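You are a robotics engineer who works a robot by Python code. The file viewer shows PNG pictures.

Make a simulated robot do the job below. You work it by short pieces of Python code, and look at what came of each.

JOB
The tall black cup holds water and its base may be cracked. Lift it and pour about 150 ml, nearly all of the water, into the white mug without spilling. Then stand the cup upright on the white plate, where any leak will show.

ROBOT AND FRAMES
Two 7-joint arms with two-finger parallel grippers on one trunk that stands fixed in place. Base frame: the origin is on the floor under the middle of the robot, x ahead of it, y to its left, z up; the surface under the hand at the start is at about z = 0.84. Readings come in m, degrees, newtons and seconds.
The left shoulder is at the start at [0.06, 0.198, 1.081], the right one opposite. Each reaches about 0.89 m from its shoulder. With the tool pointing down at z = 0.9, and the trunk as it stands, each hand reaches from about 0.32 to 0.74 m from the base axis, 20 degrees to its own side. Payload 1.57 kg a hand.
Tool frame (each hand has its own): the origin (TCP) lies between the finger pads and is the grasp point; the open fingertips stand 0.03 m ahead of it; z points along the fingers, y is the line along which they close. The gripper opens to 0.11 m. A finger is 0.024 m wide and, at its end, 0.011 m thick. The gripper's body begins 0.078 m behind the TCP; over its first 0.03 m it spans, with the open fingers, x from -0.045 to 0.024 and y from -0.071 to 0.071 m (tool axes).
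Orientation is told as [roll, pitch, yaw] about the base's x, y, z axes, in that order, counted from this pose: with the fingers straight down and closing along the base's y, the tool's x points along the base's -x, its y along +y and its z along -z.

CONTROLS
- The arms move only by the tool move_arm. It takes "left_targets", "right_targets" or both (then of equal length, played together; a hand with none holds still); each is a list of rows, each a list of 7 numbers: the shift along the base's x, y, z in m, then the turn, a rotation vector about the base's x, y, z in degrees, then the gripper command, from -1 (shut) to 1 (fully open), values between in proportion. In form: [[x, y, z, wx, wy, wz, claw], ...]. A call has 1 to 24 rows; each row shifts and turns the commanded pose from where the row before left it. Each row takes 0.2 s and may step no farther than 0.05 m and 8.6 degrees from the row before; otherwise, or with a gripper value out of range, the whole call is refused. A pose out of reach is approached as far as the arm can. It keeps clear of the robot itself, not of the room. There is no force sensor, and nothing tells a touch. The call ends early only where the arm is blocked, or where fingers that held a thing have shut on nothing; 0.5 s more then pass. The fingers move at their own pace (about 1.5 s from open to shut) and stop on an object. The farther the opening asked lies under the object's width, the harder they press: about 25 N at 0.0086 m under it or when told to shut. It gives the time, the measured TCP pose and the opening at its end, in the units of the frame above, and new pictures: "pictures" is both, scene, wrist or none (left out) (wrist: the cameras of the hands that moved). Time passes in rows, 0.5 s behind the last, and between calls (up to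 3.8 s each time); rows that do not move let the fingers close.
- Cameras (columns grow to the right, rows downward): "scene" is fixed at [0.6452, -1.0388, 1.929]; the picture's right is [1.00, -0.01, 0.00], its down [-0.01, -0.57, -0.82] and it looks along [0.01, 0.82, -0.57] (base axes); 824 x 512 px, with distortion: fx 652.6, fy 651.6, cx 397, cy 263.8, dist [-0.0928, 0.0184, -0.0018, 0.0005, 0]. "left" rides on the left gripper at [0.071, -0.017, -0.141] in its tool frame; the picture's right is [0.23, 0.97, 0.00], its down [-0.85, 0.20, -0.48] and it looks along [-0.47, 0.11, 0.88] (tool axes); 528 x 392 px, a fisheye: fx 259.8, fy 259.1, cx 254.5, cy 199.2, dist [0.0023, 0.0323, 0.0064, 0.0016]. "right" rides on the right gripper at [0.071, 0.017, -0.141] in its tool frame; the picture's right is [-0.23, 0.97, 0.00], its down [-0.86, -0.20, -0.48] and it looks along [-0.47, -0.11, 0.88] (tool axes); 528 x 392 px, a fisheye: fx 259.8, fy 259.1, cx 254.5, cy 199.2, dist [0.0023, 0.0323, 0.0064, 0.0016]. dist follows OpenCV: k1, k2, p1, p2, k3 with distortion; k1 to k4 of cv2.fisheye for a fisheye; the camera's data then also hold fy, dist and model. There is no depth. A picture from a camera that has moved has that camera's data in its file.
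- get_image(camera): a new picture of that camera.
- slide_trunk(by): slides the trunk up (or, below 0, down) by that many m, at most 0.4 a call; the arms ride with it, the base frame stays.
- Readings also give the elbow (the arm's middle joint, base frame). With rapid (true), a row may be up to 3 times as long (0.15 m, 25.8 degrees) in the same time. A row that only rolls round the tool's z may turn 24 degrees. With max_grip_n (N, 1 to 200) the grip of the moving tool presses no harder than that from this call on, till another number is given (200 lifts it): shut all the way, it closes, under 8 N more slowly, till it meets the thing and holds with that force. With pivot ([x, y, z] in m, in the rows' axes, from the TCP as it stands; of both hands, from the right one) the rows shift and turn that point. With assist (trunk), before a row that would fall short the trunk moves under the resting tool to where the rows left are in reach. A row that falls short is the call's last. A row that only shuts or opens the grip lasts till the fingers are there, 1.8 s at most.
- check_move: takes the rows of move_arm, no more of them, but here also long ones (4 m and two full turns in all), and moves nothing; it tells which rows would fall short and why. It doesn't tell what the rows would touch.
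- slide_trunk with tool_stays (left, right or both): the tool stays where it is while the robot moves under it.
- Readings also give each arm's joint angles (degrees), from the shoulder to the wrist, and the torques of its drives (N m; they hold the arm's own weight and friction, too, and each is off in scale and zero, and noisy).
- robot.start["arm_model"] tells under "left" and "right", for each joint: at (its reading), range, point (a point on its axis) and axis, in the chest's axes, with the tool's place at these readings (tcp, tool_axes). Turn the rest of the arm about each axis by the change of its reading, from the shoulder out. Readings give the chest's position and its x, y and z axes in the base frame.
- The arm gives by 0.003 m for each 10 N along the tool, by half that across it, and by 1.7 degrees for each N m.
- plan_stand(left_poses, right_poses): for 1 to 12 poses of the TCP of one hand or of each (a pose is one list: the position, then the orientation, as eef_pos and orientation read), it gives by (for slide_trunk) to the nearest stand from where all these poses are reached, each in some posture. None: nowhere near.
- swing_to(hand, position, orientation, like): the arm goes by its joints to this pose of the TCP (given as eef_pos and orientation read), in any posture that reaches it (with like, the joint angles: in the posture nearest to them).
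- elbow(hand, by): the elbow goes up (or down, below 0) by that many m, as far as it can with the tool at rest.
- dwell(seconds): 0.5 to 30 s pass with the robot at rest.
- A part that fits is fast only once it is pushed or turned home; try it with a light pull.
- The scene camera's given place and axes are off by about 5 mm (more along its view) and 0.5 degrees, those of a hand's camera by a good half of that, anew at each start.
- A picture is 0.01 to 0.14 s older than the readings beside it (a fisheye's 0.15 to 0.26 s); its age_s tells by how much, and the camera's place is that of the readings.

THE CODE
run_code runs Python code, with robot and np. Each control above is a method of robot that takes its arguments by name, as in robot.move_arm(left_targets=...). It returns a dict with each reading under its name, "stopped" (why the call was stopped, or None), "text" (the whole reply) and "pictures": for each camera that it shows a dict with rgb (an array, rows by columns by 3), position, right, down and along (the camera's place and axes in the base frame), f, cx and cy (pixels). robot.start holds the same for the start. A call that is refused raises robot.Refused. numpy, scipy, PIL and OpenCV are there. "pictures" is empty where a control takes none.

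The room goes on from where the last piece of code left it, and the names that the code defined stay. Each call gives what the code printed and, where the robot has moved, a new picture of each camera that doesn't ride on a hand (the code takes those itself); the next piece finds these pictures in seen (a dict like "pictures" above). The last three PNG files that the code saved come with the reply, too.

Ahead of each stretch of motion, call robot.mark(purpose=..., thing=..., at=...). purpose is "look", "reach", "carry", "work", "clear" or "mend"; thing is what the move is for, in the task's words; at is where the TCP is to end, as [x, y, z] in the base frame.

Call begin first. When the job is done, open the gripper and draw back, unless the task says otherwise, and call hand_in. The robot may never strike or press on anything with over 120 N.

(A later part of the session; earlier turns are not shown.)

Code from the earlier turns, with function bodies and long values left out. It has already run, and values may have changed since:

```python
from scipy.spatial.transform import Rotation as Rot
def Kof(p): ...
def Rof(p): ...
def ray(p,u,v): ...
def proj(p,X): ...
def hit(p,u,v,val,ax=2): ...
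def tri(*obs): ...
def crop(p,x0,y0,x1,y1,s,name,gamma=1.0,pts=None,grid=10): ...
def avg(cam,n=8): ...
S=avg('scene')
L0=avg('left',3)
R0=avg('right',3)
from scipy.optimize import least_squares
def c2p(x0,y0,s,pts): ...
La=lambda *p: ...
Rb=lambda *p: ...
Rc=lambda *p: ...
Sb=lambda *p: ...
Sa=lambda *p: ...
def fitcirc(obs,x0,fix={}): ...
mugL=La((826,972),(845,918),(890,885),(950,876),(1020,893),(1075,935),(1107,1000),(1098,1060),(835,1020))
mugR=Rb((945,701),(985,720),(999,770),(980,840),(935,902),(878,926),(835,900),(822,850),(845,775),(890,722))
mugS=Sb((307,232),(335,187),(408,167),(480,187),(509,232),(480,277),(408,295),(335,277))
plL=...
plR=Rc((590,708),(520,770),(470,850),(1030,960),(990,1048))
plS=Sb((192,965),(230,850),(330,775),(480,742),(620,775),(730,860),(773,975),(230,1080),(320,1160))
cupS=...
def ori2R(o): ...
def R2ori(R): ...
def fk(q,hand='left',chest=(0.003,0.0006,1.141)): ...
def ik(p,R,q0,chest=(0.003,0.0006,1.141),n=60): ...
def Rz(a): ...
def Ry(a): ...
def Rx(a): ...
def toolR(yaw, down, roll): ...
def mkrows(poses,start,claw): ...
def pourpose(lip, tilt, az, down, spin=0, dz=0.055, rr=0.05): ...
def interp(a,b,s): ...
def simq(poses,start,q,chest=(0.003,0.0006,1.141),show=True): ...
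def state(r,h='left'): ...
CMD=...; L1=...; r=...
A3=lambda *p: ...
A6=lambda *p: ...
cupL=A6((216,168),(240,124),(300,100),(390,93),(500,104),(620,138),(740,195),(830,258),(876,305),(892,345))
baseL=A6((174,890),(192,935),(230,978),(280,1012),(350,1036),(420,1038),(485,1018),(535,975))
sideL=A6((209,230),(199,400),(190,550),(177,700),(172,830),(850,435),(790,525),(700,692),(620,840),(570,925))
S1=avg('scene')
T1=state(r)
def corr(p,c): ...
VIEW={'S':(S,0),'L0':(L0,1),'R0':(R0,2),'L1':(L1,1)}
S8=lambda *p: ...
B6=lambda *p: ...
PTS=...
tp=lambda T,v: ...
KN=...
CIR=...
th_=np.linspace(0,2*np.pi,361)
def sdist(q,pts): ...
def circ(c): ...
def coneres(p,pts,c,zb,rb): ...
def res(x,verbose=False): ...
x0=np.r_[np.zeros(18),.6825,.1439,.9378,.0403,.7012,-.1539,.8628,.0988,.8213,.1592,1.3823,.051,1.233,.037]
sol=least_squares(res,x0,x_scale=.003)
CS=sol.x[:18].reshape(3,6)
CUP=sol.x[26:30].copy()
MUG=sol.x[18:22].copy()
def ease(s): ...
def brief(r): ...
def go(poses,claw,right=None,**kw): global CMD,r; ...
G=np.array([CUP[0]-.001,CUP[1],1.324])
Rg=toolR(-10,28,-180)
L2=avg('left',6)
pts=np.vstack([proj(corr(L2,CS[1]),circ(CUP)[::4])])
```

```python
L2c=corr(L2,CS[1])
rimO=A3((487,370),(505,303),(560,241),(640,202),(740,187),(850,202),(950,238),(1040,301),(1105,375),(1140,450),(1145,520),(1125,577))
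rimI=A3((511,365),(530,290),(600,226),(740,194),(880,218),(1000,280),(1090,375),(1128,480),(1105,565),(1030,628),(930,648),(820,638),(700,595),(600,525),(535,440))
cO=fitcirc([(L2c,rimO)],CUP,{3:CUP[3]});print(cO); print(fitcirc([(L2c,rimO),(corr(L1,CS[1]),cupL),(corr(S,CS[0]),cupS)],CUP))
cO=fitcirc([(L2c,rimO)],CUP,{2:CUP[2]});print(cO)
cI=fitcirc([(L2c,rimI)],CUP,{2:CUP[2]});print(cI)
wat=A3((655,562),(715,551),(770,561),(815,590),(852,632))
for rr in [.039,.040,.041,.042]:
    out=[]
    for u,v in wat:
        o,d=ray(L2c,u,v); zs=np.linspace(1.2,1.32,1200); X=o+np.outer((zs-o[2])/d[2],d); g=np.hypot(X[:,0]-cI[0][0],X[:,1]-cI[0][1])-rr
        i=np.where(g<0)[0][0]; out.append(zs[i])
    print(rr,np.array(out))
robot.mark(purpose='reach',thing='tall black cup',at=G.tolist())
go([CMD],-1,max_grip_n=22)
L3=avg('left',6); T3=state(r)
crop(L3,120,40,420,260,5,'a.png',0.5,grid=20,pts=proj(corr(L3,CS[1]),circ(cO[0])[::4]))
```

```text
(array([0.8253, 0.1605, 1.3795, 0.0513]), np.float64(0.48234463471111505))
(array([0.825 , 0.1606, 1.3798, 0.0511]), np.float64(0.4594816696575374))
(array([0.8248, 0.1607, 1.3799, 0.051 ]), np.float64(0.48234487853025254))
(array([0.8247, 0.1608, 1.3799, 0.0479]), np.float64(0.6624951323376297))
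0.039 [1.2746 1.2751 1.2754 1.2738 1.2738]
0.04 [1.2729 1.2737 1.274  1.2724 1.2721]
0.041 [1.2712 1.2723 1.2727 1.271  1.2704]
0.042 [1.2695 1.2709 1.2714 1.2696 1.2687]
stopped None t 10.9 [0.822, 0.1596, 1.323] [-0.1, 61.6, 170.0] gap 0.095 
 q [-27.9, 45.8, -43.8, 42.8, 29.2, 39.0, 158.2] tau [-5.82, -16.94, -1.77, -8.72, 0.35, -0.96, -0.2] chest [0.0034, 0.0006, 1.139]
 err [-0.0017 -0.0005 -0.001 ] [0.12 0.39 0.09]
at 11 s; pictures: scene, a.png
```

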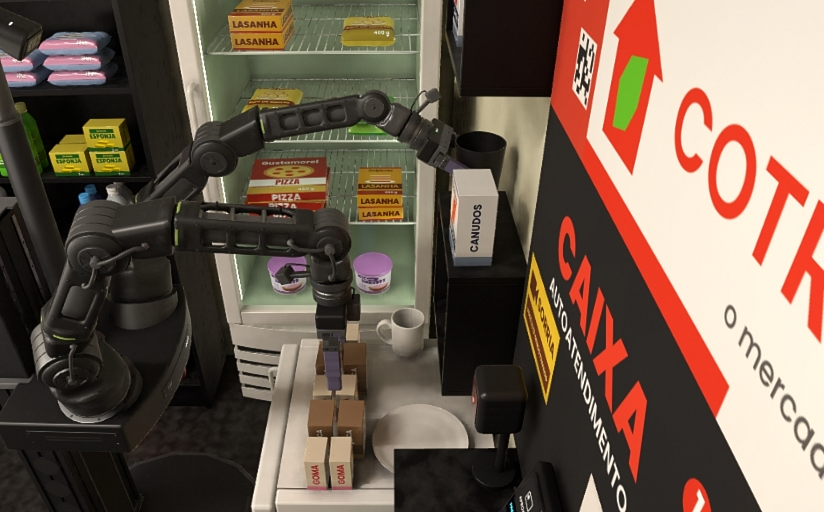

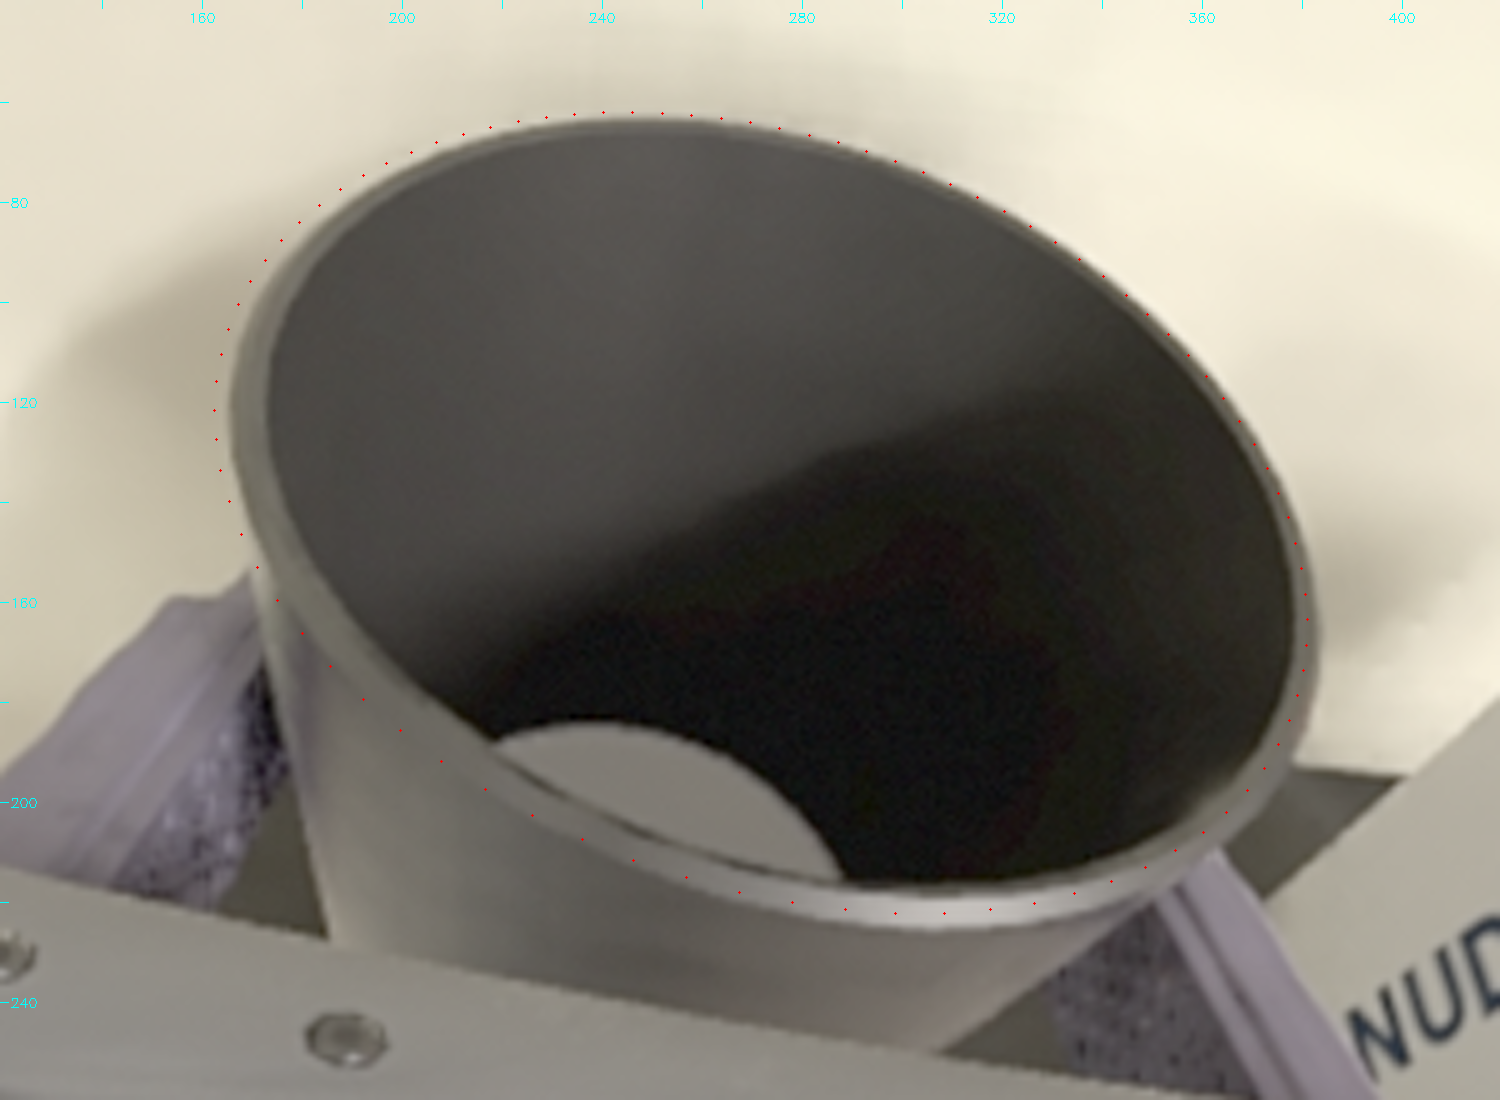

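```python
robot.mark(purpose='carry',thing='tall black cup',at=[.678,.225,1.0])
go([interp(CMD,(G+[-.004,.0007,.018],Rg),ease(s)) for s in np.linspace(0,1,5)[1:]],-1)
L4=avg('left',6); T4=state(r)
crop(L4,120,40,420,260,5,'a.png',0.5,grid=20,pts=proj(corr(L3,CS[1]),circ(cO[0])[::4]))
```

```text
stopped None t 12.0 [0.8201, 0.1596, 1.3406] [-0.2, 61.9, 169.8] gap 0.095 
 q [-27.3, 46.2, -44.5, 38.5, 28.7, 42.4, 159.8] tau [-6.25, -18.87, -1.6, -10.02, 0.52, -1.69, -0.23] chest [0.0036, 0.0006, 1.139]
 err [ 0.0004 -0.0012 -0.0014] [ 0.11  0.08 -0.02]
at 12 s; pictures: scene, a.png
```

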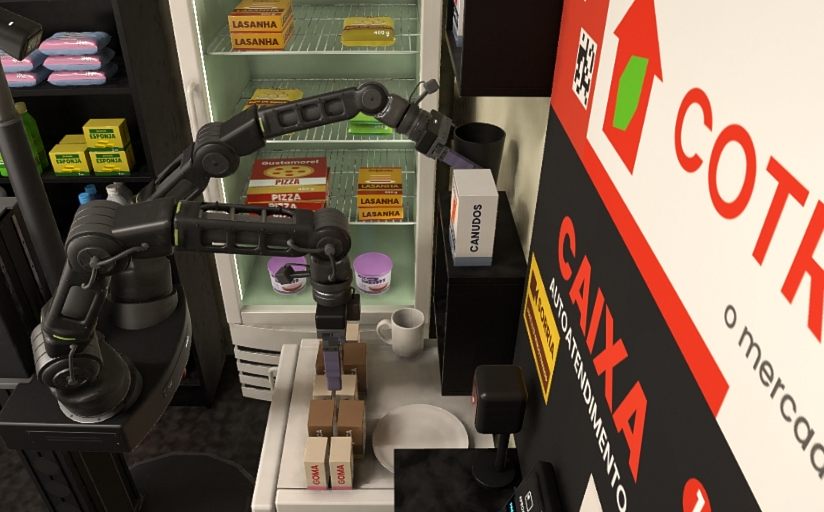

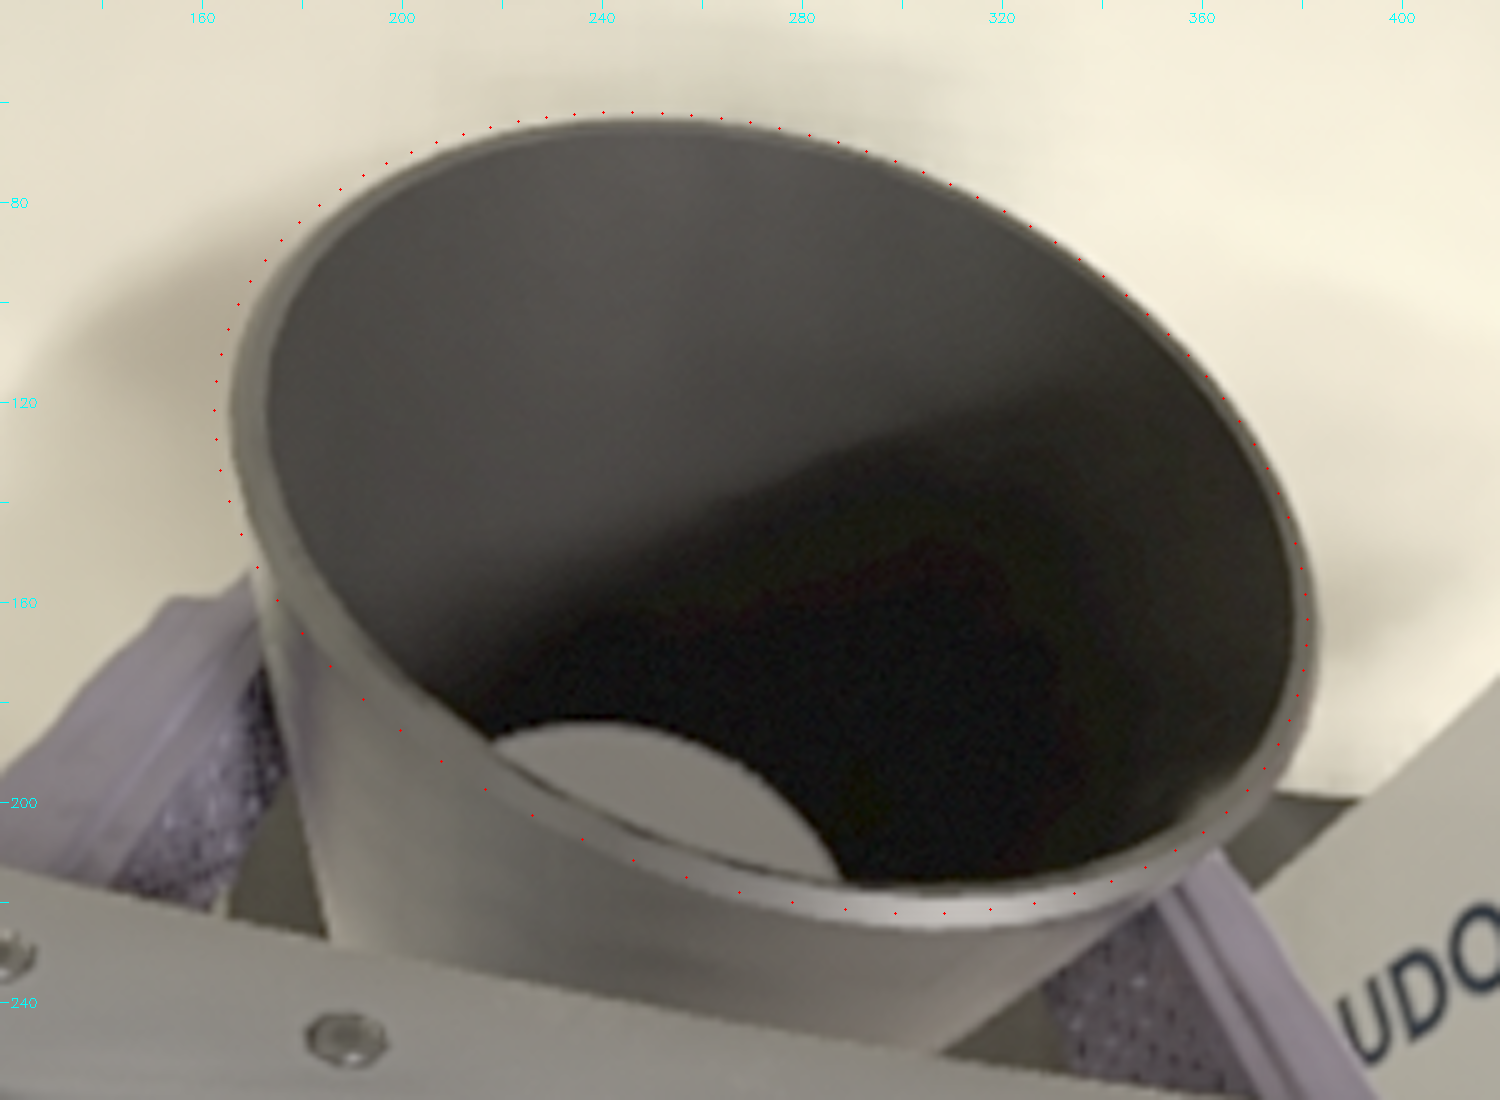

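```python
A5=lambda *p:c2p(120,40,5,p)
rimO=A5((229,410),(250,310),(320,212),(430,150),(630,117),(830,145),(1000,210),(1150,320),(1250,440),(1310,570),(1322,650),(1293,762))
cO4=fitcirc([(corr(L4,CS[1]),rimO)],CUP+[0,0,.018,0],{3:.051});print(cO4)
cO3=fitcirc([(corr(L3,CS[1]),rimO)],CUP,{3:.051});print(cO3)
# cup frame: origin at rim centre, z up the cup, x along the hand's approach
Rc0=Rz(-10)
c_in_t=T3[1].T@(cO3[0][:3]-T3[0]); Rc_in_t=T3[1].T@Rc0
print(c_in_t, Rc0.T@(cO3[0][:3]-T3[0]))
def tool_from_cup(pc,Rc_):
    Rt=Rc_@Rc_in_t.T; return pc-Rt@c_in_t,Rt
def cup_from_tool(T): return T[0]+T[1]@c_in_t,T[1]@Rc_in_t
H=.151
def rin(d): return .0479-d*(.051-.0412)/.149
def vol(tilt,head=0,D=.144):
    t=np.radians(tilt); d=np.linspace(0,D,600); rr=rin(d)
    # u towards the lip; height above lip = -d cos t +(r0-u) sin t < head
    u=np.clip((rin(0)-(d*np.cos(t)+head)/np.sin(t))/rr,-1,1)
    A=rr**2*(np.arccos(u)-u*np.sqrt(1-u*u)); return A.mean()*D*1e6
for t in range(60,88,2): print(t,round(vol(t),1),round(vol(t,.002),1))
def boxpts(x,y,z,n=7):
    g=np.array(np.meshgrid(np.linspace(*x,n),np.linspace(*y,2*n),np.linspace(*z,n))).reshape(3,-1).T; return g
def cyl(r0,r1,z0,z1,n=20):
    a=np.linspace(0,2*np.pi,48,endpoint=False)
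    return np.vstack([np.c_[(r0+(r1-r0)*s)*np.cos(a),(r0+(r1-r0)*s)*np.sin(a),np.full(48,z0+(z1-z0)*s)] for s in np.linspace(0,1,n)])
def handparts(gap):
    g=gap/2
    return {'fing':np.vstack([boxpts((-.012,.012),(s*g,s*(g+.011)),(-.005,.03)) for s in (1,-1)]+[boxpts((-.012,.012),(s*g,s*(g+.016)),(-.078,-.005)) for s in (1,-1)]),
     'body':boxpts((-.024,.024),(-.066,.066),(-.13,-.078)),'lug':boxpts((-.045,-.02),(-.04,.04),(-.135,-.08)),
     'wrist':cyl(.04,.045,-.13,-.28),'cam':boxpts((.055,.1),(-.037,.003),(-.17,-.13))}
cuppts=np.vstack([cyl(.051,.041,0,-H,40),cyl(.04,0,-H,-H,5)])@Rc_in_t.T+c_in_t
def sdbox(P,lo,hi):
    lo=np.array(lo);hi=np.array(hi);q=np.abs(P-(lo+hi)/2)-(hi-lo)/2
    return np.linalg.norm(np.maximum(q,0),axis=1)+np.minimum(q.max(1),0)
def sdcyl(P,c,rr,z0,z1):
    q=np.c_[np.hypot(P[:,0]-c[0],P[:,1]-c[1])-rr,np.abs(P[:,2]-(z0+z1)/2)-(z1-z0)/2]
    return np.linalg.norm(np.maximum(q,0),axis=1)+np.minimum(q.max(1),0)
OBS={'shelf':lambda P:sdbox(P,[.75,-.095,.92],[.9,.23,1.23]),'straws':lambda P:sdbox(P,[.76,-.062,1.23],[.83,.04,1.38]),
'mug':lambda P:sdcyl(P,MUG,.04,.84,MUG[2]),'handle':lambda P:sdbox(P,[.605,.132,.85],[.645,.155,.93]),
'brown':lambda P:np.minimum(sdbox(P,[.48,-.019,.84],[.589,.052,.94]),sdbox(P,[.48,-.194,.84],[.59,-.122,.94])),'beige':lambda P:sdbox(P,[.48,-.275,.84],[.57,.13,.93]),
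'top':lambda P:sdbox(P,[.37,-.31,.5],[.87,.19,.84]),'counter':lambda P:sdbox(P,[.65,-1,.9],[.95,-.229,.925]),'scanner':lambda P:sdbox(P,[.775,-.33,.92],[.87,-.24,1.17])}
def clear(T,gap=.095,cup=True,n=4,extra={}):
    parts=handparts(gap)
    if cup: parts['cup']=cuppts
    out=[(round(float(f(v@T[1].T+T[0]).min()),3),k,o) for k,v in parts.items() for o,f in {**OBS,**extra}.items()]
    return sorted(out)[:n]
def pour(lip,tilt,az,spin):
    Rp=Rz(az)@Rx(tilt)
    return tool_from_cup(np.array(lip)+Rp@np.array([0,.0495,0]),Rp@Rz(spin))
for az,spin in [(0,-10),(0,-15),(8,-15),(8,-10)]:
    print(az,spin)
    for tilt,dy,dz in [(30,.03,.10),(45,.02,.055),(60,.014,.028),(68,.012,.021),(76,.012,.017),(84,.012,.015),(90,.012,.015)]:
        T=pour(MUG[:3]+[-.002,dy,dz],tilt,az,spin);print(' ',tilt,T[0].round(3),clear(T))
```

```text
(array([0.8203, 0.1601, 1.3992, 0.051 ]), np.float64(0.7134326331107915))
(array([0.8236, 0.1597, 1.3799, 0.051 ]), np.float64(0.6850067666601468))
[ 0.0508 -0.0004 -0.0256] [0.0016 0.0003 0.0569]
60 338.0 361.0
62 303.7 326.8
64 269.5 292.3
66 235.8 258.2
68 203.2 224.9
70 171.9 192.7
72 142.0 161.9
74 113.9 132.7
76 87.7 105.3
78 63.8 79.9
80 42.3 56.8
82 23.9 36.3
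84 9.2 19.1
86 0.3 6.2
0 -10
  30 [0.679 0.243 1.01 ] [(0.018, 'cup', 'shelf'), (0.031, 'fing', 'mug'), (0.046, 'cup', 'mug'), (0.047, 'fing', 'shelf')]
  45 [0.679 0.237 0.984] [(0.013, 'fing', 'mug'), (0.018, 'cup', 'shelf'), (0.027, 'cup', 'mug'), (0.037, 'fing', 'handle')]
  60 [0.679 0.23  0.976] [(0.007, 'fing', 'mug'), (0.012, 'cup', 'mug'), (0.018, 'cup', 'shelf'), (0.023, 'fing', 'handle')]
  68 [0.679 0.225 0.98 ] [(0.009, 'fing', 'mug'), (0.01, 'cup', 'mug'), (0.018, 'body', 'handle'), (0.018, 'cup', 'shelf')]
  76 [0.679 0.221 0.985] [(0.01, 'cup', 'mug'), (0.012, 'fing', 'mug'), (0.015, 'body', 'handle'), (0.018, 'cup', 'shelf')]
  84 [0.679 0.216 0.992] [(0.013, 'body', 'handle'), (0.013, 'cup', 'mug'), (0.014, 'fing', 'mug'), (0.018, 'cup', 'shelf')]
  90 [0.679 0.211 0.999] [(0.013, 'body', 'handle'), (0.014, 'cup', 'mug'), (0.016, 'fing', 'mug'), (0.018, 'cup', 'shelf')]
0 -15
  30 [0.679 0.243 1.01 ] [(0.018, 'cup', 'shelf'), (0.031, 'fing', 'mug'), (0.046, 'cup', 'mug'), (0.052, 'fing', 'shelf')]
  45 [0.679 0.237 0.984] [(0.012, 'fing', 'mug'), (0.018, 'cup', 'shelf'), (0.027, 'cup', 'mug'), (0.038, 'fing', 'handle')]
  60 [0.679 0.23  0.977] [(0.01, 'fing', 'mug'), (0.012, 'cup', 'mug'), (0.018, 'cup', 'shelf'), (0.027, 'fing', 'handle')]
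  68 [0.679 0.225 0.98 ] [(0.01, 'cup', 'mug'), (0.012, 'fing', 'mug'), (0.018, 'cup', 'shelf'), (0.024, 'fing', 'handle')]
  76 [0.679 0.221 0.985] [(0.01, 'cup', 'mug'), (0.015, 'fing', 'mug'), (0.018, 'cup', 'shelf'), (0.022, 'body', 'handle')]
  84 [0.679 0.216 0.992] [(0.012, 'cup', 'mug'), (0.017, 'fing', 'mug'), (0.018, 'cup', 'shelf'), (0.02, 'body', 'handle')]
  90 [0.679 0.211 0.999] [(0.013, 'cup', 'mug'), (0.018, 'cup', 'shelf'), (0.019, 'fing', 'mug'), (0.02, 'body', 'handle')]
8 -15
  30 [0.67  0.243 1.01 ] [(0.024, 'cup', 'shelf'), (0.031, 'fing', 'mug'), (0.046, 'cup', 'mug'), (0.056, 'fing', 'shelf')]
  45 [0.669 0.236 0.984] [(0.013, 'fing', 'mug'), (0.023, 'cup', 'shelf'), (0.027, 'cup', 'mug'), (0.035, 'fing', 'handle')]
  60 [0.669 0.229 0.977] [(0.009, 'fing', 'mug'), (0.012, 'cup', 'mug'), (0.022, 'cup', 'shelf'), (0.022, 'fing', 'handle')]
  68 [0.67  0.224 0.98 ] [(0.01, 'cup', 'mug'), (0.011, 'fing', 'mug'), (0.019, 'fing', 'handle'), (0.021, 'cup', 'shelf')]
  76 [0.67  0.22  0.985] [(0.01, 'cup', 'mug'), (0.014, 'fing', 'mug'), (0.018, 'fing', 'handle'), (0.02, 'cup', 'shelf')]
  84 [0.671 0.215 0.992] [(0.012, 'cup', 'mug'), (0.016, 'fing', 'mug'), (0.019, 'cup', 'shelf'), (0.019, 'fing', 'handle')]
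  90 [0.672 0.21  0.999] [(0.013, 'cup', 'mug'), (0.018, 'cup', 'shelf'), (0.018, 'fing', 'mug'), (0.02, 'body', 'handle')]
8 -10
  30 [0.67  0.242 1.01 ] [(0.024, 'cup', 'shelf'), (0.032, 'fing', 'mug'), (0.046, 'cup', 'mug'), (0.051, 'fing', 'shelf')]
  45 [0.669 0.236 0.984] [(0.014, 'fing', 'mug'), (0.023, 'cup', 'shelf'), (0.027, 'cup', 'mug'), (0.034, 'fing', 'handle')]
  60 [0.669 0.229 0.976] [(0.007, 'fing', 'mug'), (0.012, 'cup', 'mug'), (0.018, 'fing', 'handle'), (0.02, 'body', 'handle')]
  68 [0.67  0.224 0.98 ] [(0.009, 'fing', 'mug'), (0.01, 'cup', 'mug'), (0.015, 'fing', 'handle'), (0.016, 'body', 'handle')]
  76 [0.67  0.22  0.985] [(0.01, 'cup', 'mug'), (0.011, 'fing', 'mug'), (0.014, 'body', 'handle'), (0.014, 'fing', 'handle')]
  84 [0.671 0.215 0.992] [(0.013, 'body', 'handle'), (0.013, 'cup', 'mug'), (0.014, 'fing', 'handle'), (0.014, 'fing', 'mug')]
  90 [0.672 0.21  0.999] [(0.013, 'body', 'handle'), (0.014, 'cup', 'mug'), (0.015, 'fing', 'mug'), (0.016, 'fing', 'handle')]
at 12 s; pictures: none, as the robot has not moved
```

```python
from scipy.interpolate import BSpline
def bpath(ctrl,n,fe=ease):
    ctrl=np.array(ctrl,float);k=min(3,len(ctrl)-1);m=len(ctrl)
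    t=np.r_[np.zeros(k),np.linspace(0,1,m-k+1),np.ones(k)]
    u=np.linspace(0,1,1000);X=BSpline(t,ctrl,k)(u)
    L=np.r_[0,np.cumsum(np.linalg.norm(np.diff(X[:,:3],axis=0),axis=1))];L/=L[-1]
    s=np.array([fe(v) for v in np.linspace(0,1,n+1)[1:]])
    return np.array([np.interp(s,L,X[:,i]) for i in range(X.shape[1])]).T,s
AZ,SPIN=2,-15
Tend=pour(MUG[:3]+[-.001,.022,.062],45,AZ,SPIN)
X,s=bpath([CMD[0],[.76,.172,1.348],[.68,.19,1.352],[.655,.205,1.33],[.66,.225,1.22],[.672,.238,1.08],Tend[0]],24)
poses=[(x,interp(CMD,Tend,ease(np.clip((v-.45)/.55,0,1)))[1]) for x,v in zip(X,s)]
for p in poses: print(p[0].round(3),clear(p,n=2))
rows=np.array(mkrows(poses,CMD,-1));print(np.linalg.norm(rows[:,:3],axis=1).max(),np.linalg.norm(rows[:,3:6],axis=1).max())
if min(clear(p)[0][0] for p in poses)>.012:
    robot.mark(purpose='carry',thing='tall black cup',at=Tend[0].tolist())
    go(poses,-1)
    def look(tag=''):
        global Lx,Rx_,Sx,Tx
        Lx=corr(avg('left',4),CS[1]);Rx_=corr(avg('right',4),CS[2]);Sx=corr(avg('scene',4),CS[0]);Tx=state(r)
        pc,Rc_=cup_from_tool(Tx)
        W=np.vstack([circ([0,0,0,.051])[::6]@Rc_.T+pc,circ(MUG)[::8]])
        crop(Lx,100,20,528,300,3,'a.png',0.6,grid=20,pts=proj(Lx,W))
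        u,v=proj(Rx_,MUG[:3])[0].astype(int)
        crop(Rx_,max(0,u-110),max(0,v-100),528,v+70,6,'b.png',0.6,pts=proj(Rx_,W))
        crop(Sx,320,220,470,370,7,'c.png',0.6,pts=proj(Sx,W))
    look()
```

```text
[0.817 0.161 1.342] [(0.018, 'cup', 'shelf'), (0.059, 'fing', 'straws')]
[0.81  0.163 1.343] [(0.019, 'cup', 'shelf'), (0.06, 'fing', 'straws')]
[0.798 0.165 1.344] [(0.02, 'cup', 'shelf'), (0.062, 'fing', 'straws')]
[0.783 0.168 1.345] [(0.021, 'cup', 'shelf'), (0.065, 'fing', 'straws')]
[0.764 0.172 1.347] [(0.023, 'cup', 'shelf'), (0.069, 'fing', 'straws')]
[0.742 0.177 1.348] [(0.024, 'cup', 'shelf'), (0.073, 'fing', 'straws')]
[0.717 0.182 1.348] [(0.025, 'cup', 'shelf'), (0.082, 'fing', 'straws')]
[0.691 0.19  1.347] [(0.028, 'cup', 'shelf'), (0.097, 'fing', 'shelf')]
[0.667 0.199 1.335] [(0.042, 'cup', 'shelf'), (0.098, 'fing', 'shelf')]
[0.659 0.208 1.307] [(0.047, 'cup', 'shelf'), (0.084, 'fing', 'shelf')]
[0.658 0.214 1.276] [(0.046, 'cup', 'shelf'), (0.071, 'fing', 'shelf')]
[0.659 0.219 1.245] [(0.043, 'cup', 'shelf'), (0.06, 'fing', 'shelf')]
[0.661 0.224 1.213] [(0.039, 'cup', 'shelf'), (0.06, 'fing', 'shelf')]
[0.664 0.227 1.182] [(0.034, 'cup', 'shelf'), (0.06, 'fing', 'shelf')]
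[0.666 0.231 1.152] [(0.031, 'cup', 'shelf'), (0.059, 'fing', 'shelf')]
[0.668 0.233 1.123] [(0.028, 'cup', 'shelf'), (0.058, 'fing', 'shelf')]
[0.67  0.235 1.096] [(0.026, 'cup', 'shelf'), (0.056, 'fing', 'shelf')]
[0.672 0.237 1.071] [(0.024, 'cup', 'shelf'), (0.055, 'fing', 'shelf')]
[0.674 0.238 1.048] [(0.022, 'cup', 'shelf'), (0.053, 'fing', 'shelf')]
[0.675 0.238 1.029] [(0.021, 'cup', 'shelf'), (0.044, 'fing', 'mug')]
[0.676 0.239 1.013] [(0.02, 'cup', 'shelf'), (0.033, 'fing', 'mug')]
[0.677 0.239 1.001] [(0.019, 'cup', 'shelf'), (0.024, 'fing', 'mug')]
[0.678 0.239 0.993] [(0.018, 'cup', 'shelf'), (0.019, 'fing', 'mug')]
[0.678 0.239 0.991] [(0.018, 'cup', 'shelf'), (0.018, 'fing', 'mug')]
0.03186642614488064 7.008590242145515
stopped None t 17.5 [0.6771, 0.2381, 0.9889] [-54.0, 32.2, 125.0] gap 0.095 
 q [-39.4, 45.4, -46.8, 114.2, 18.2, -26.7, 129.6] tau [-5.12, -14.4, -3.35, -7.8, 0.05, -1.67, -0.25] chest [0.0033, 0.0, 1.141]
 err [-0.0007 -0.0012 -0.002 ] [0.1  0.11 0.04]
at 18 s; pictures: scene, a.png, b.png, c.png
```

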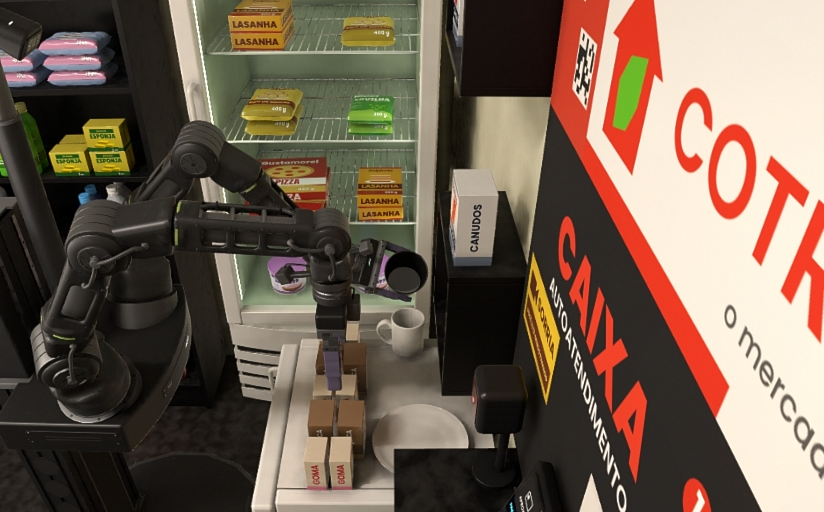

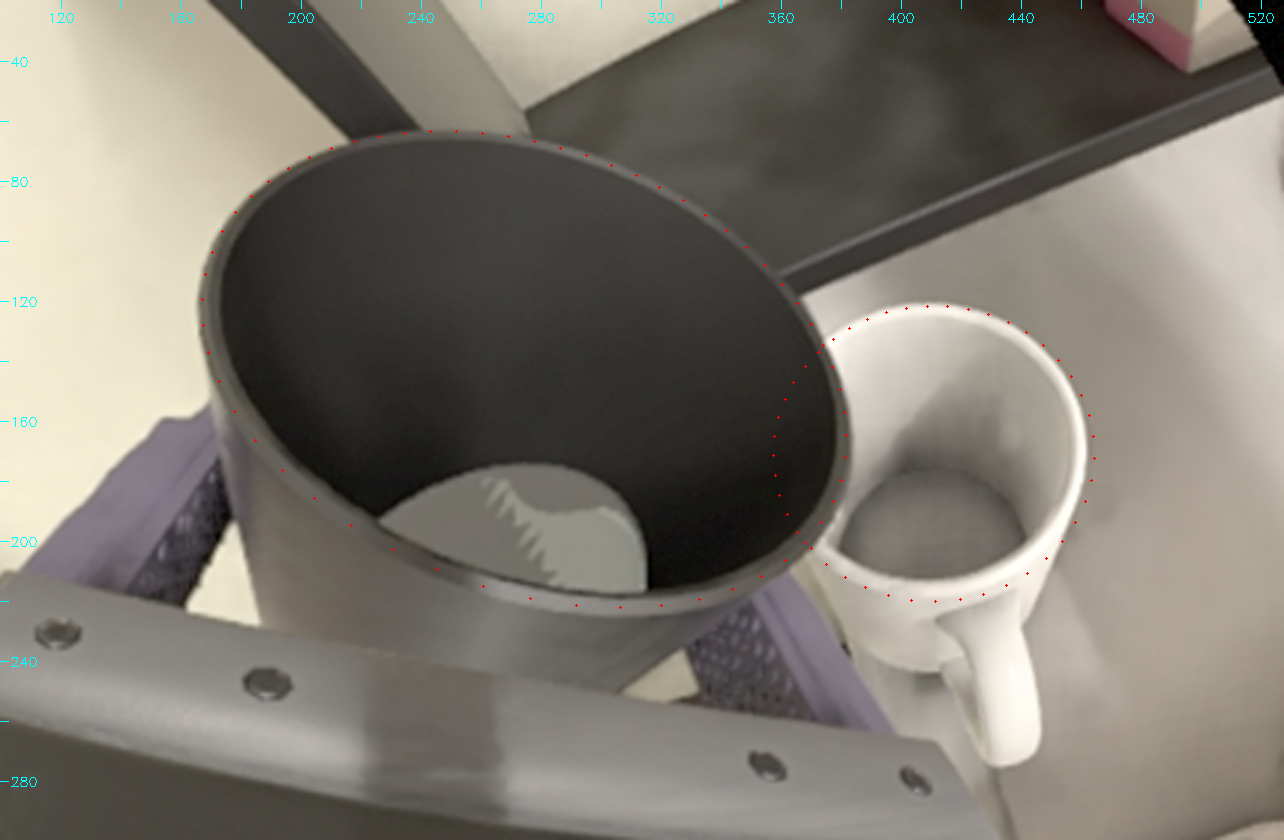

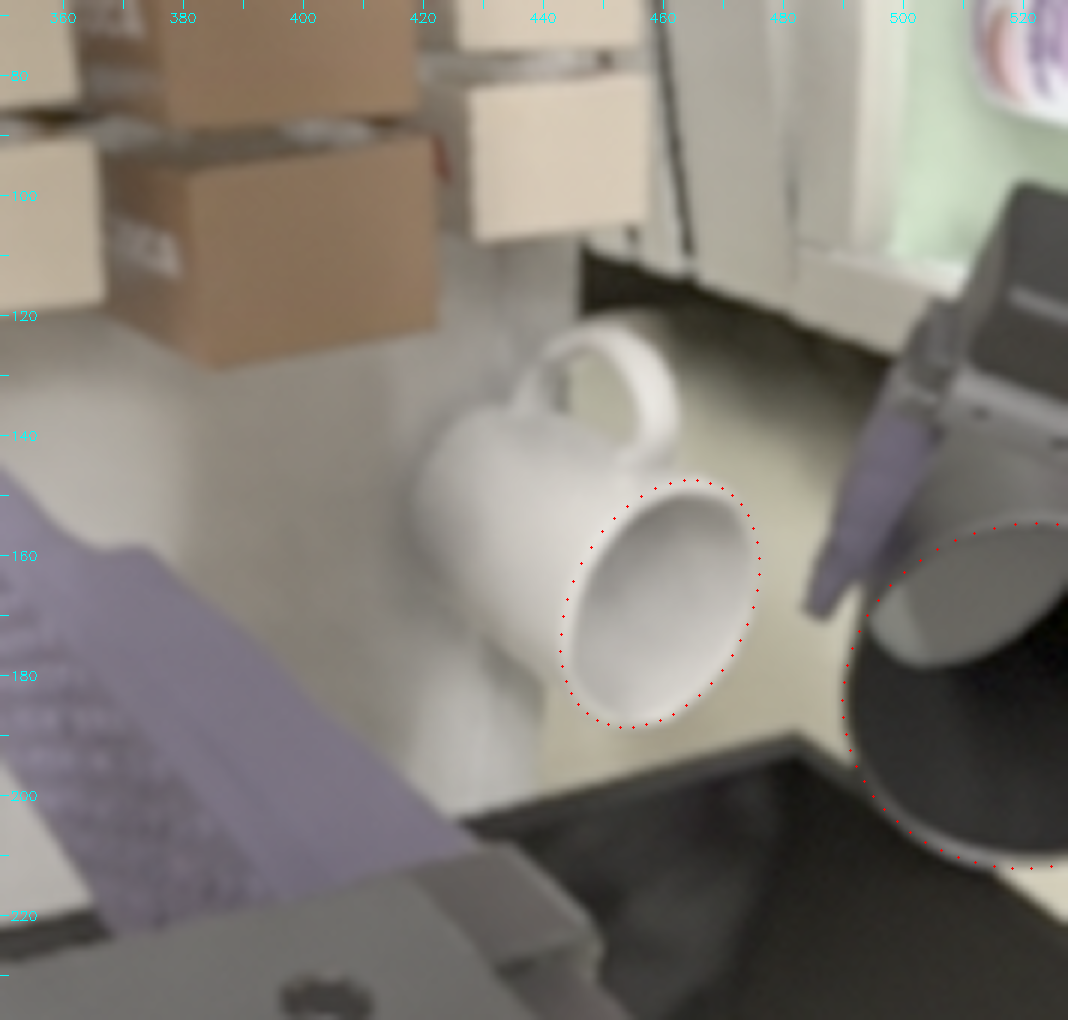

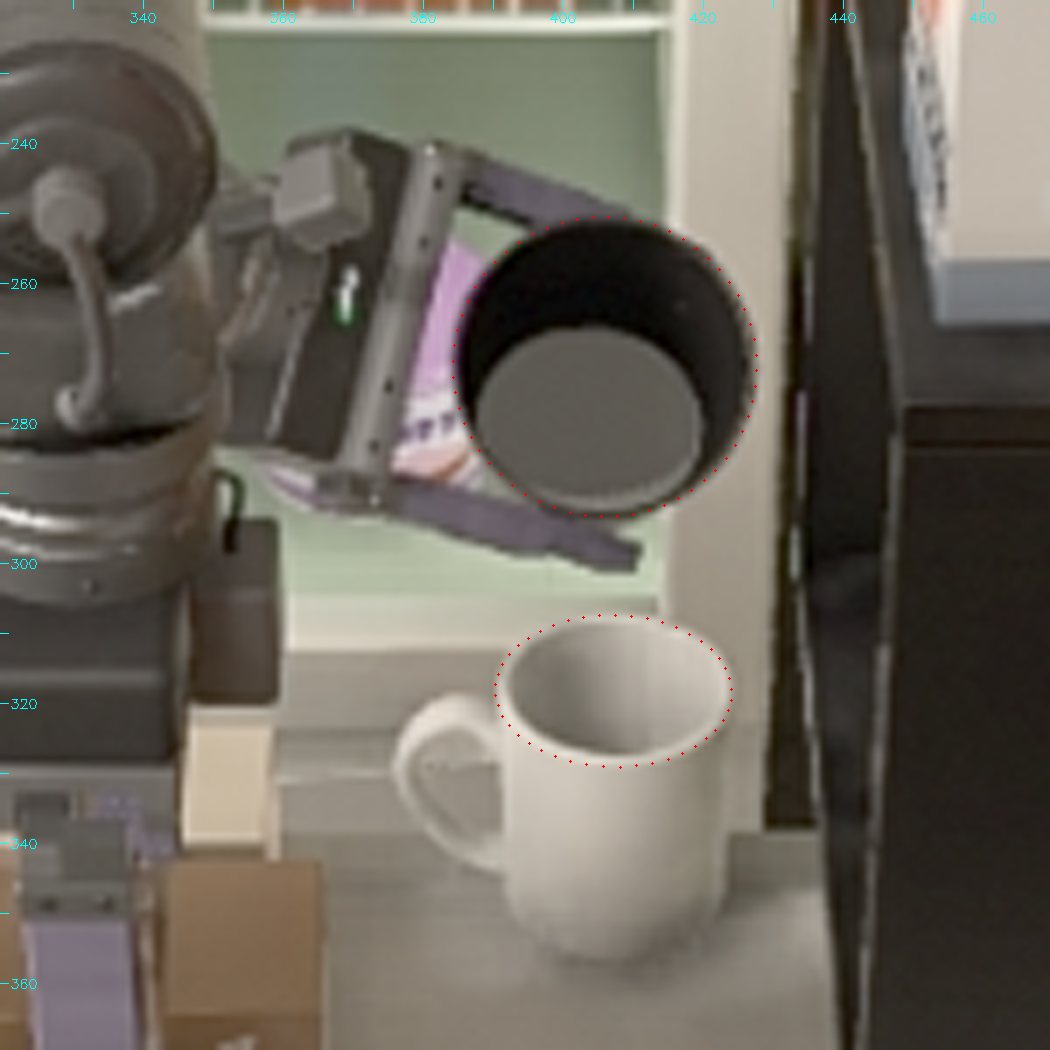

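```python
L5,T5,S5=Lx,Tx,Sx
LA=lambda *p:c2p(100,20,3,p)
def waterlevel(p,T,pts):
    pc,Rc_=cup_from_tool(T);zs=[]
    for u,v in pts:
        o,d=ray(p,u,v);t0=(pc-o)@d;ts=np.linspace(t0-.1,t0+.2,3000);X=o+np.outer(ts,d);Y=(X-pc)@Rc_
        ins=np.where((np.hypot(Y[:,0],Y[:,1])<rin(-Y[:,2]))&(Y[:,2]<0.002))[0];zs.append(X[ins[-1],2])
    tilt=np.degrees(np.arccos(Rc_[2,2]));lipz=pc[2]-rin(0)*np.sin(np.radians(tilt))
    return tilt,np.array(zs)-lipz
t,h=waterlevel(L5,T5,LA((385,516),(440,482),(520,463),(580,472),(625,505),(645,550)));print(t,h)
for D in [.138,.141,.144,.147]: print(D,vol(t,h.mean(),D),vol(.01,1.2722-1.3799,D))
mo=fitcirc([(L5,LA((830,338),(880,310),(935,302),(1000,315),(1055,358),(1085,420),(1088,460),(1075,515))),(corr(S,CS[0]),mugS),(corr(L0,CS[1]),mugL),(corr(R0,CS[2]),mugR)],MUG);print(mo)
mo=fitcirc([(L5,LA((830,338),(880,310),(935,302),(1000,315),(1055,358),(1085,420),(1088,460),(1075,515)))],MUG,{2:MUG[2]});print(mo)
mi=fitcirc([(L5,LA((850,338),(935,314),(1000,328),(1050,372),(1075,450),(1055,515),(1000,562),(930,579),(870,570),(840,550)))],MUG,{2:MUG[2]});print(mi)
fl=LA((847,515),(875,482),(930,468),(980,480),(1012,510),(1024,535))
for z in [.843,.846,.85,.855]: print(fitcirc([(L5,fl)],[MUG[0],MUG[1],z,.034],{2:z}))
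```

```text
45.0995052318898 [-0.0456 -0.0442 -0.0442 -0.0444 -0.0446 -0.0442]
0.138 142.47796394769432 151.2370281137856
0.141 155.47053877229013 165.4186344460494
0.144 168.78818587390018 178.72399177702323
0.147 182.34149761620804 193.63960388165546
(array([0.6842, 0.1426, 0.9337, 0.0401]), np.float64(0.5297405427586888))
(array([0.6846, 0.1425, 0.9341, 0.0398]), np.float64(0.5070835983951059))
(array([0.6845, 0.1422, 0.9341, 0.0361]), np.float64(0.346374817095188))
(array([0.6868, 0.1438, 0.843 , 0.0346]), np.float64(0.3101515883550461))
(array([0.6858, 0.1441, 0.846 , 0.0342]), np.float64(0.3101552306989589))
(array([0.6844, 0.1445, 0.85  , 0.0337]), np.float64(0.3101516211063818))
(array([0.6827, 0.1451, 0.855 , 0.0331]), np.float64(0.3101531379967151))
at 18 s; pictures: none, as the robot has not moved
```

```python
MUG=np.array([.6843,.1425,.934,.04])
from scipy.interpolate import PchipInterpolator as PI
fdy=PI([45,60,68,90],[.022,.016,.014,.013]); fdz=PI([45,60,68,76,84,90],[.062,.033,.024,.020,.018,.018])
def PP(t): return pour(MUG[:3]+[-.0015,float(fdy(t)),float(fdz(t))],t,AZ,SPIN)
for t in [50,55,60,65,70,75,80,85]: print(t,clear(PP(t),n=3))
print(robot.check_move(left_targets=mkrows([PP(t) for t in range(50,91,5)],CMD,-1))['text'])
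robot.mark(purpose='work',thing='pour the water from the tall black cup into the white mug',at=PP(82)[0].tolist())
go([PP(45+21*ease(s)) for s in np.linspace(0,1,12)[1:]],-1)
look()
```

```text
50 [(0.015, 'fing', 'mug'), (0.017, 'cup', 'shelf'), (0.027, 'cup', 'mug')]
55 [(0.012, 'fing', 'mug'), (0.017, 'cup', 'shelf'), (0.022, 'cup', 'mug')]
60 [(0.011, 'fing', 'mug'), (0.017, 'cup', 'shelf'), (0.018, 'cup', 'mug')]
65 [(0.012, 'fing', 'mug'), (0.014, 'cup', 'mug'), (0.017, 'cup', 'shelf')]
70 [(0.013, 'cup', 'mug'), (0.014, 'fing', 'mug'), (0.017, 'cup', 'shelf')]
75 [(0.013, 'cup', 'mug'), (0.016, 'fing', 'mug'), (0.017, 'cup', 'shelf')]
80 [(0.014, 'cup', 'mug'), (0.017, 'cup', 'shelf'), (0.017, 'fing', 'mug')]
85 [(0.016, 'cup', 'mug'), (0.016, 'cup', 'shelf'), (0.018, 'fing', 'mug')]
every row is in reach
stopped None t 20.0 [0.6782, 0.2272, 0.9814] [-65.7, 14.0, 120.7] gap 0.095 
 q [-53.9, 66.3, -59.7, 111.5, 37.1, -25.6, 118.2] tau [-5.14, -14.13, -7.26, -6.46, 0.19, -1.72, -0.28] chest [0.0033, -0.0004, 1.1409]
 err [-0.0004 -0.0017 -0.0004] [0.2  0.05 0.43]
at 21 s; pictures: scene, a.png, b.png, c.png
```

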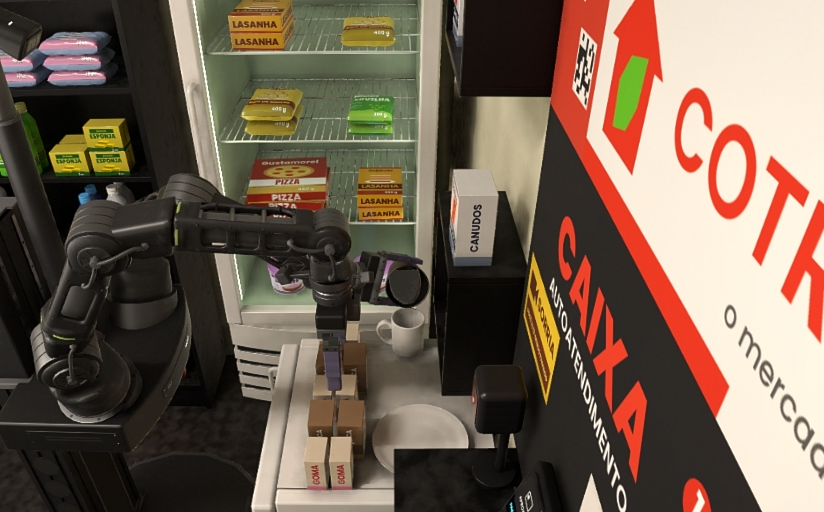

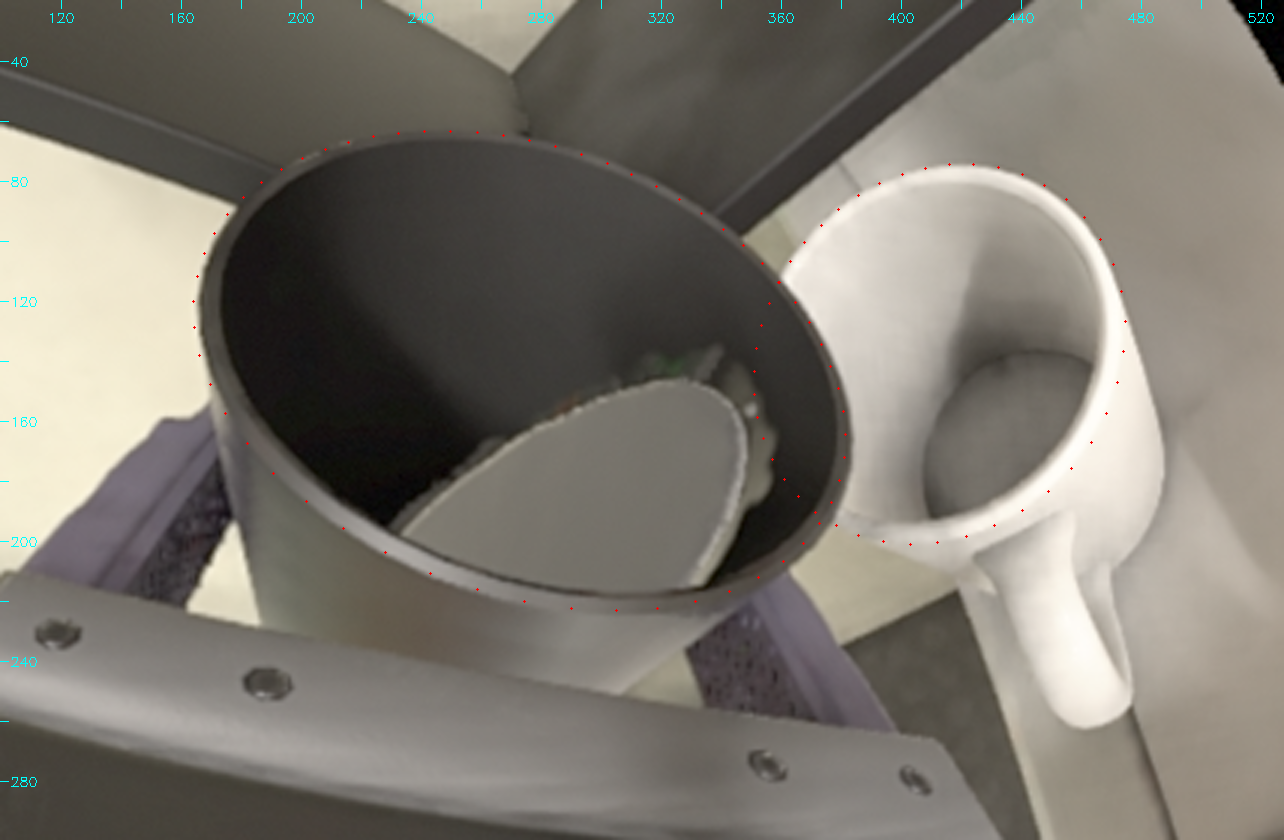

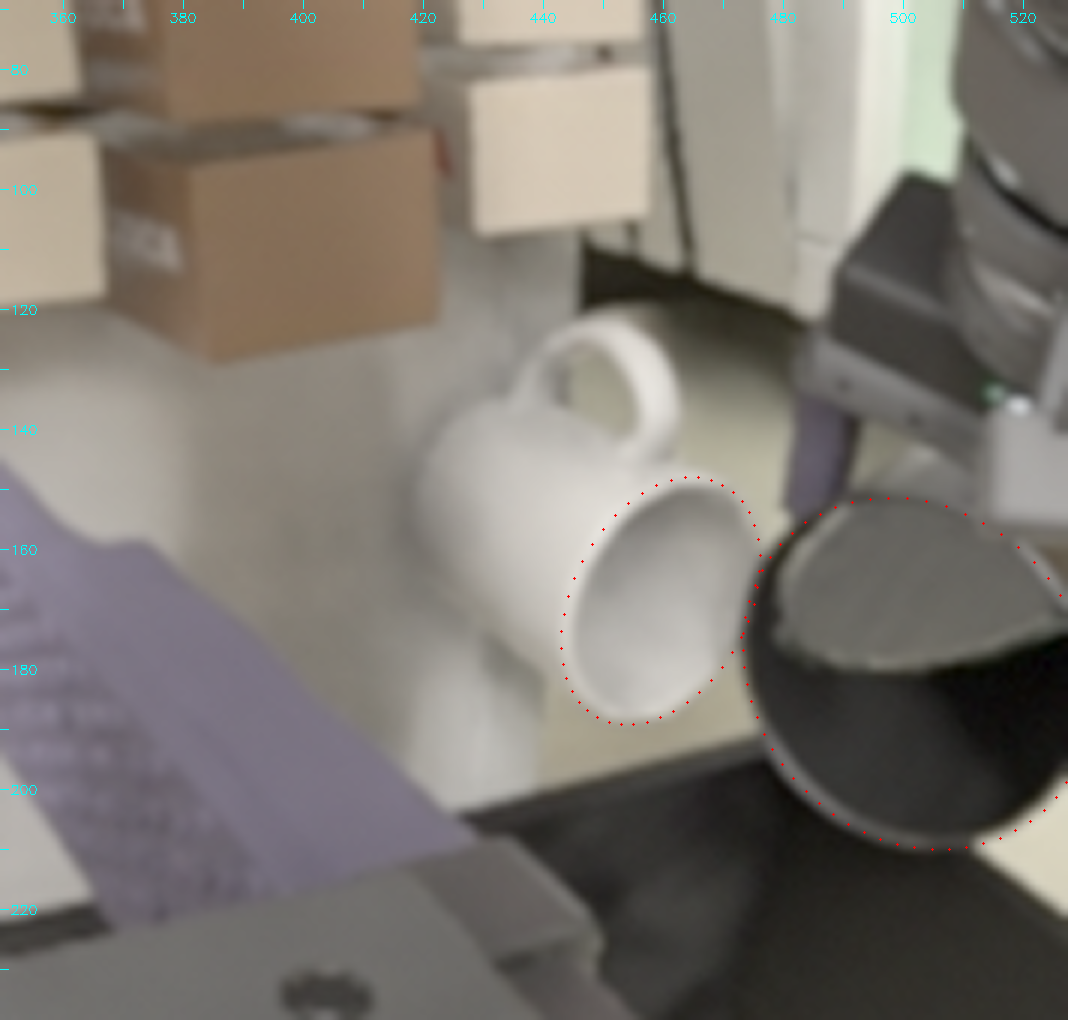

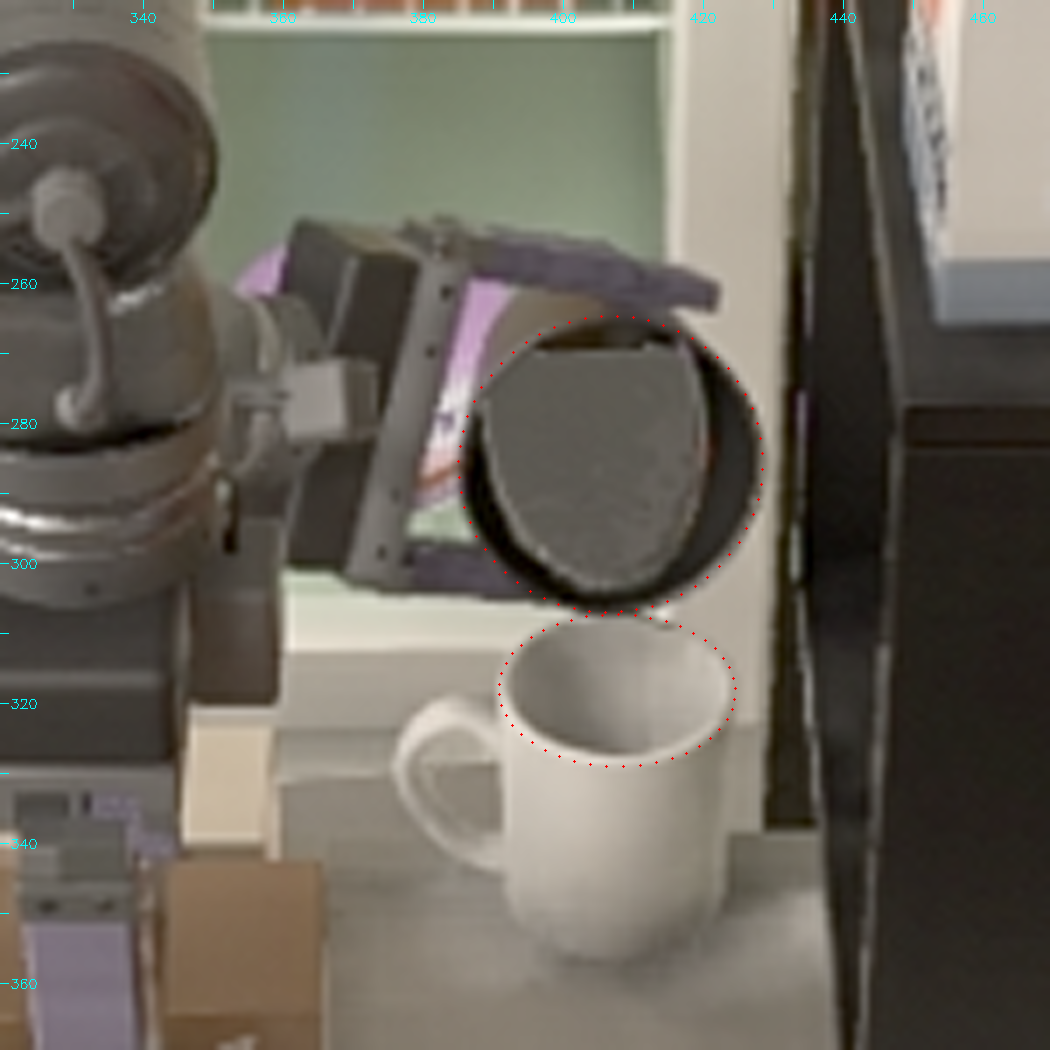

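```python
L6,T6=Lx,Tx
t,h=waterlevel(L6,T6,LA((402,533),(480,460),(560,412),(630,387),(700,381),(745,430),(740,500),(708,580)));print(t,h)
for D in [.138,.141,.144,.147]: print(D,vol(t,h.mean(),D))
fl6=LA((928,500),(924,465),(940,410),(980,366),(1035,350),(1090,360))
print('floor',fitcirc([(L5,fl),(L6,fl6)],[MUG[0],MUG[1],.848,.034]))
print('elbow',r['left_elbow'])
go([PP(t) for t in np.linspace(66,78,23)[1:]],-1)
look()
```

```text
66.20582034084238 [-0.0081 -0.0074 -0.008  -0.0083 -0.0078 -0.0076 -0.0065 -0.0012]
0.138 146.70954961336875
0.141 155.19428029903986
0.144 163.90069247050394
0.147 172.82387164827864
floor (array([0.6882, 0.1432, 0.8393, 0.0349]), np.float64(0.2911254321028678))
elbow [0.2546, 0.0355, 1.3162]
stopped None t 25.3 [0.6775, 0.2193, 0.99] [-71.2, 3.3, 119.6] gap 0.095 
 q [-61.1, 79.3, -66.9, 109.9, 48.1, -21.0, 111.1] tau [-4.84, -13.98, -9.33, -4.86, 0.26, -1.6, -0.24] chest [0.002, 0.0008, 1.1403]
 err [-0.0014 -0.0024  0.    ] [0.19 0.23 0.19]
at 32 s; pictures: scene, a.png, b.png, c.png
```

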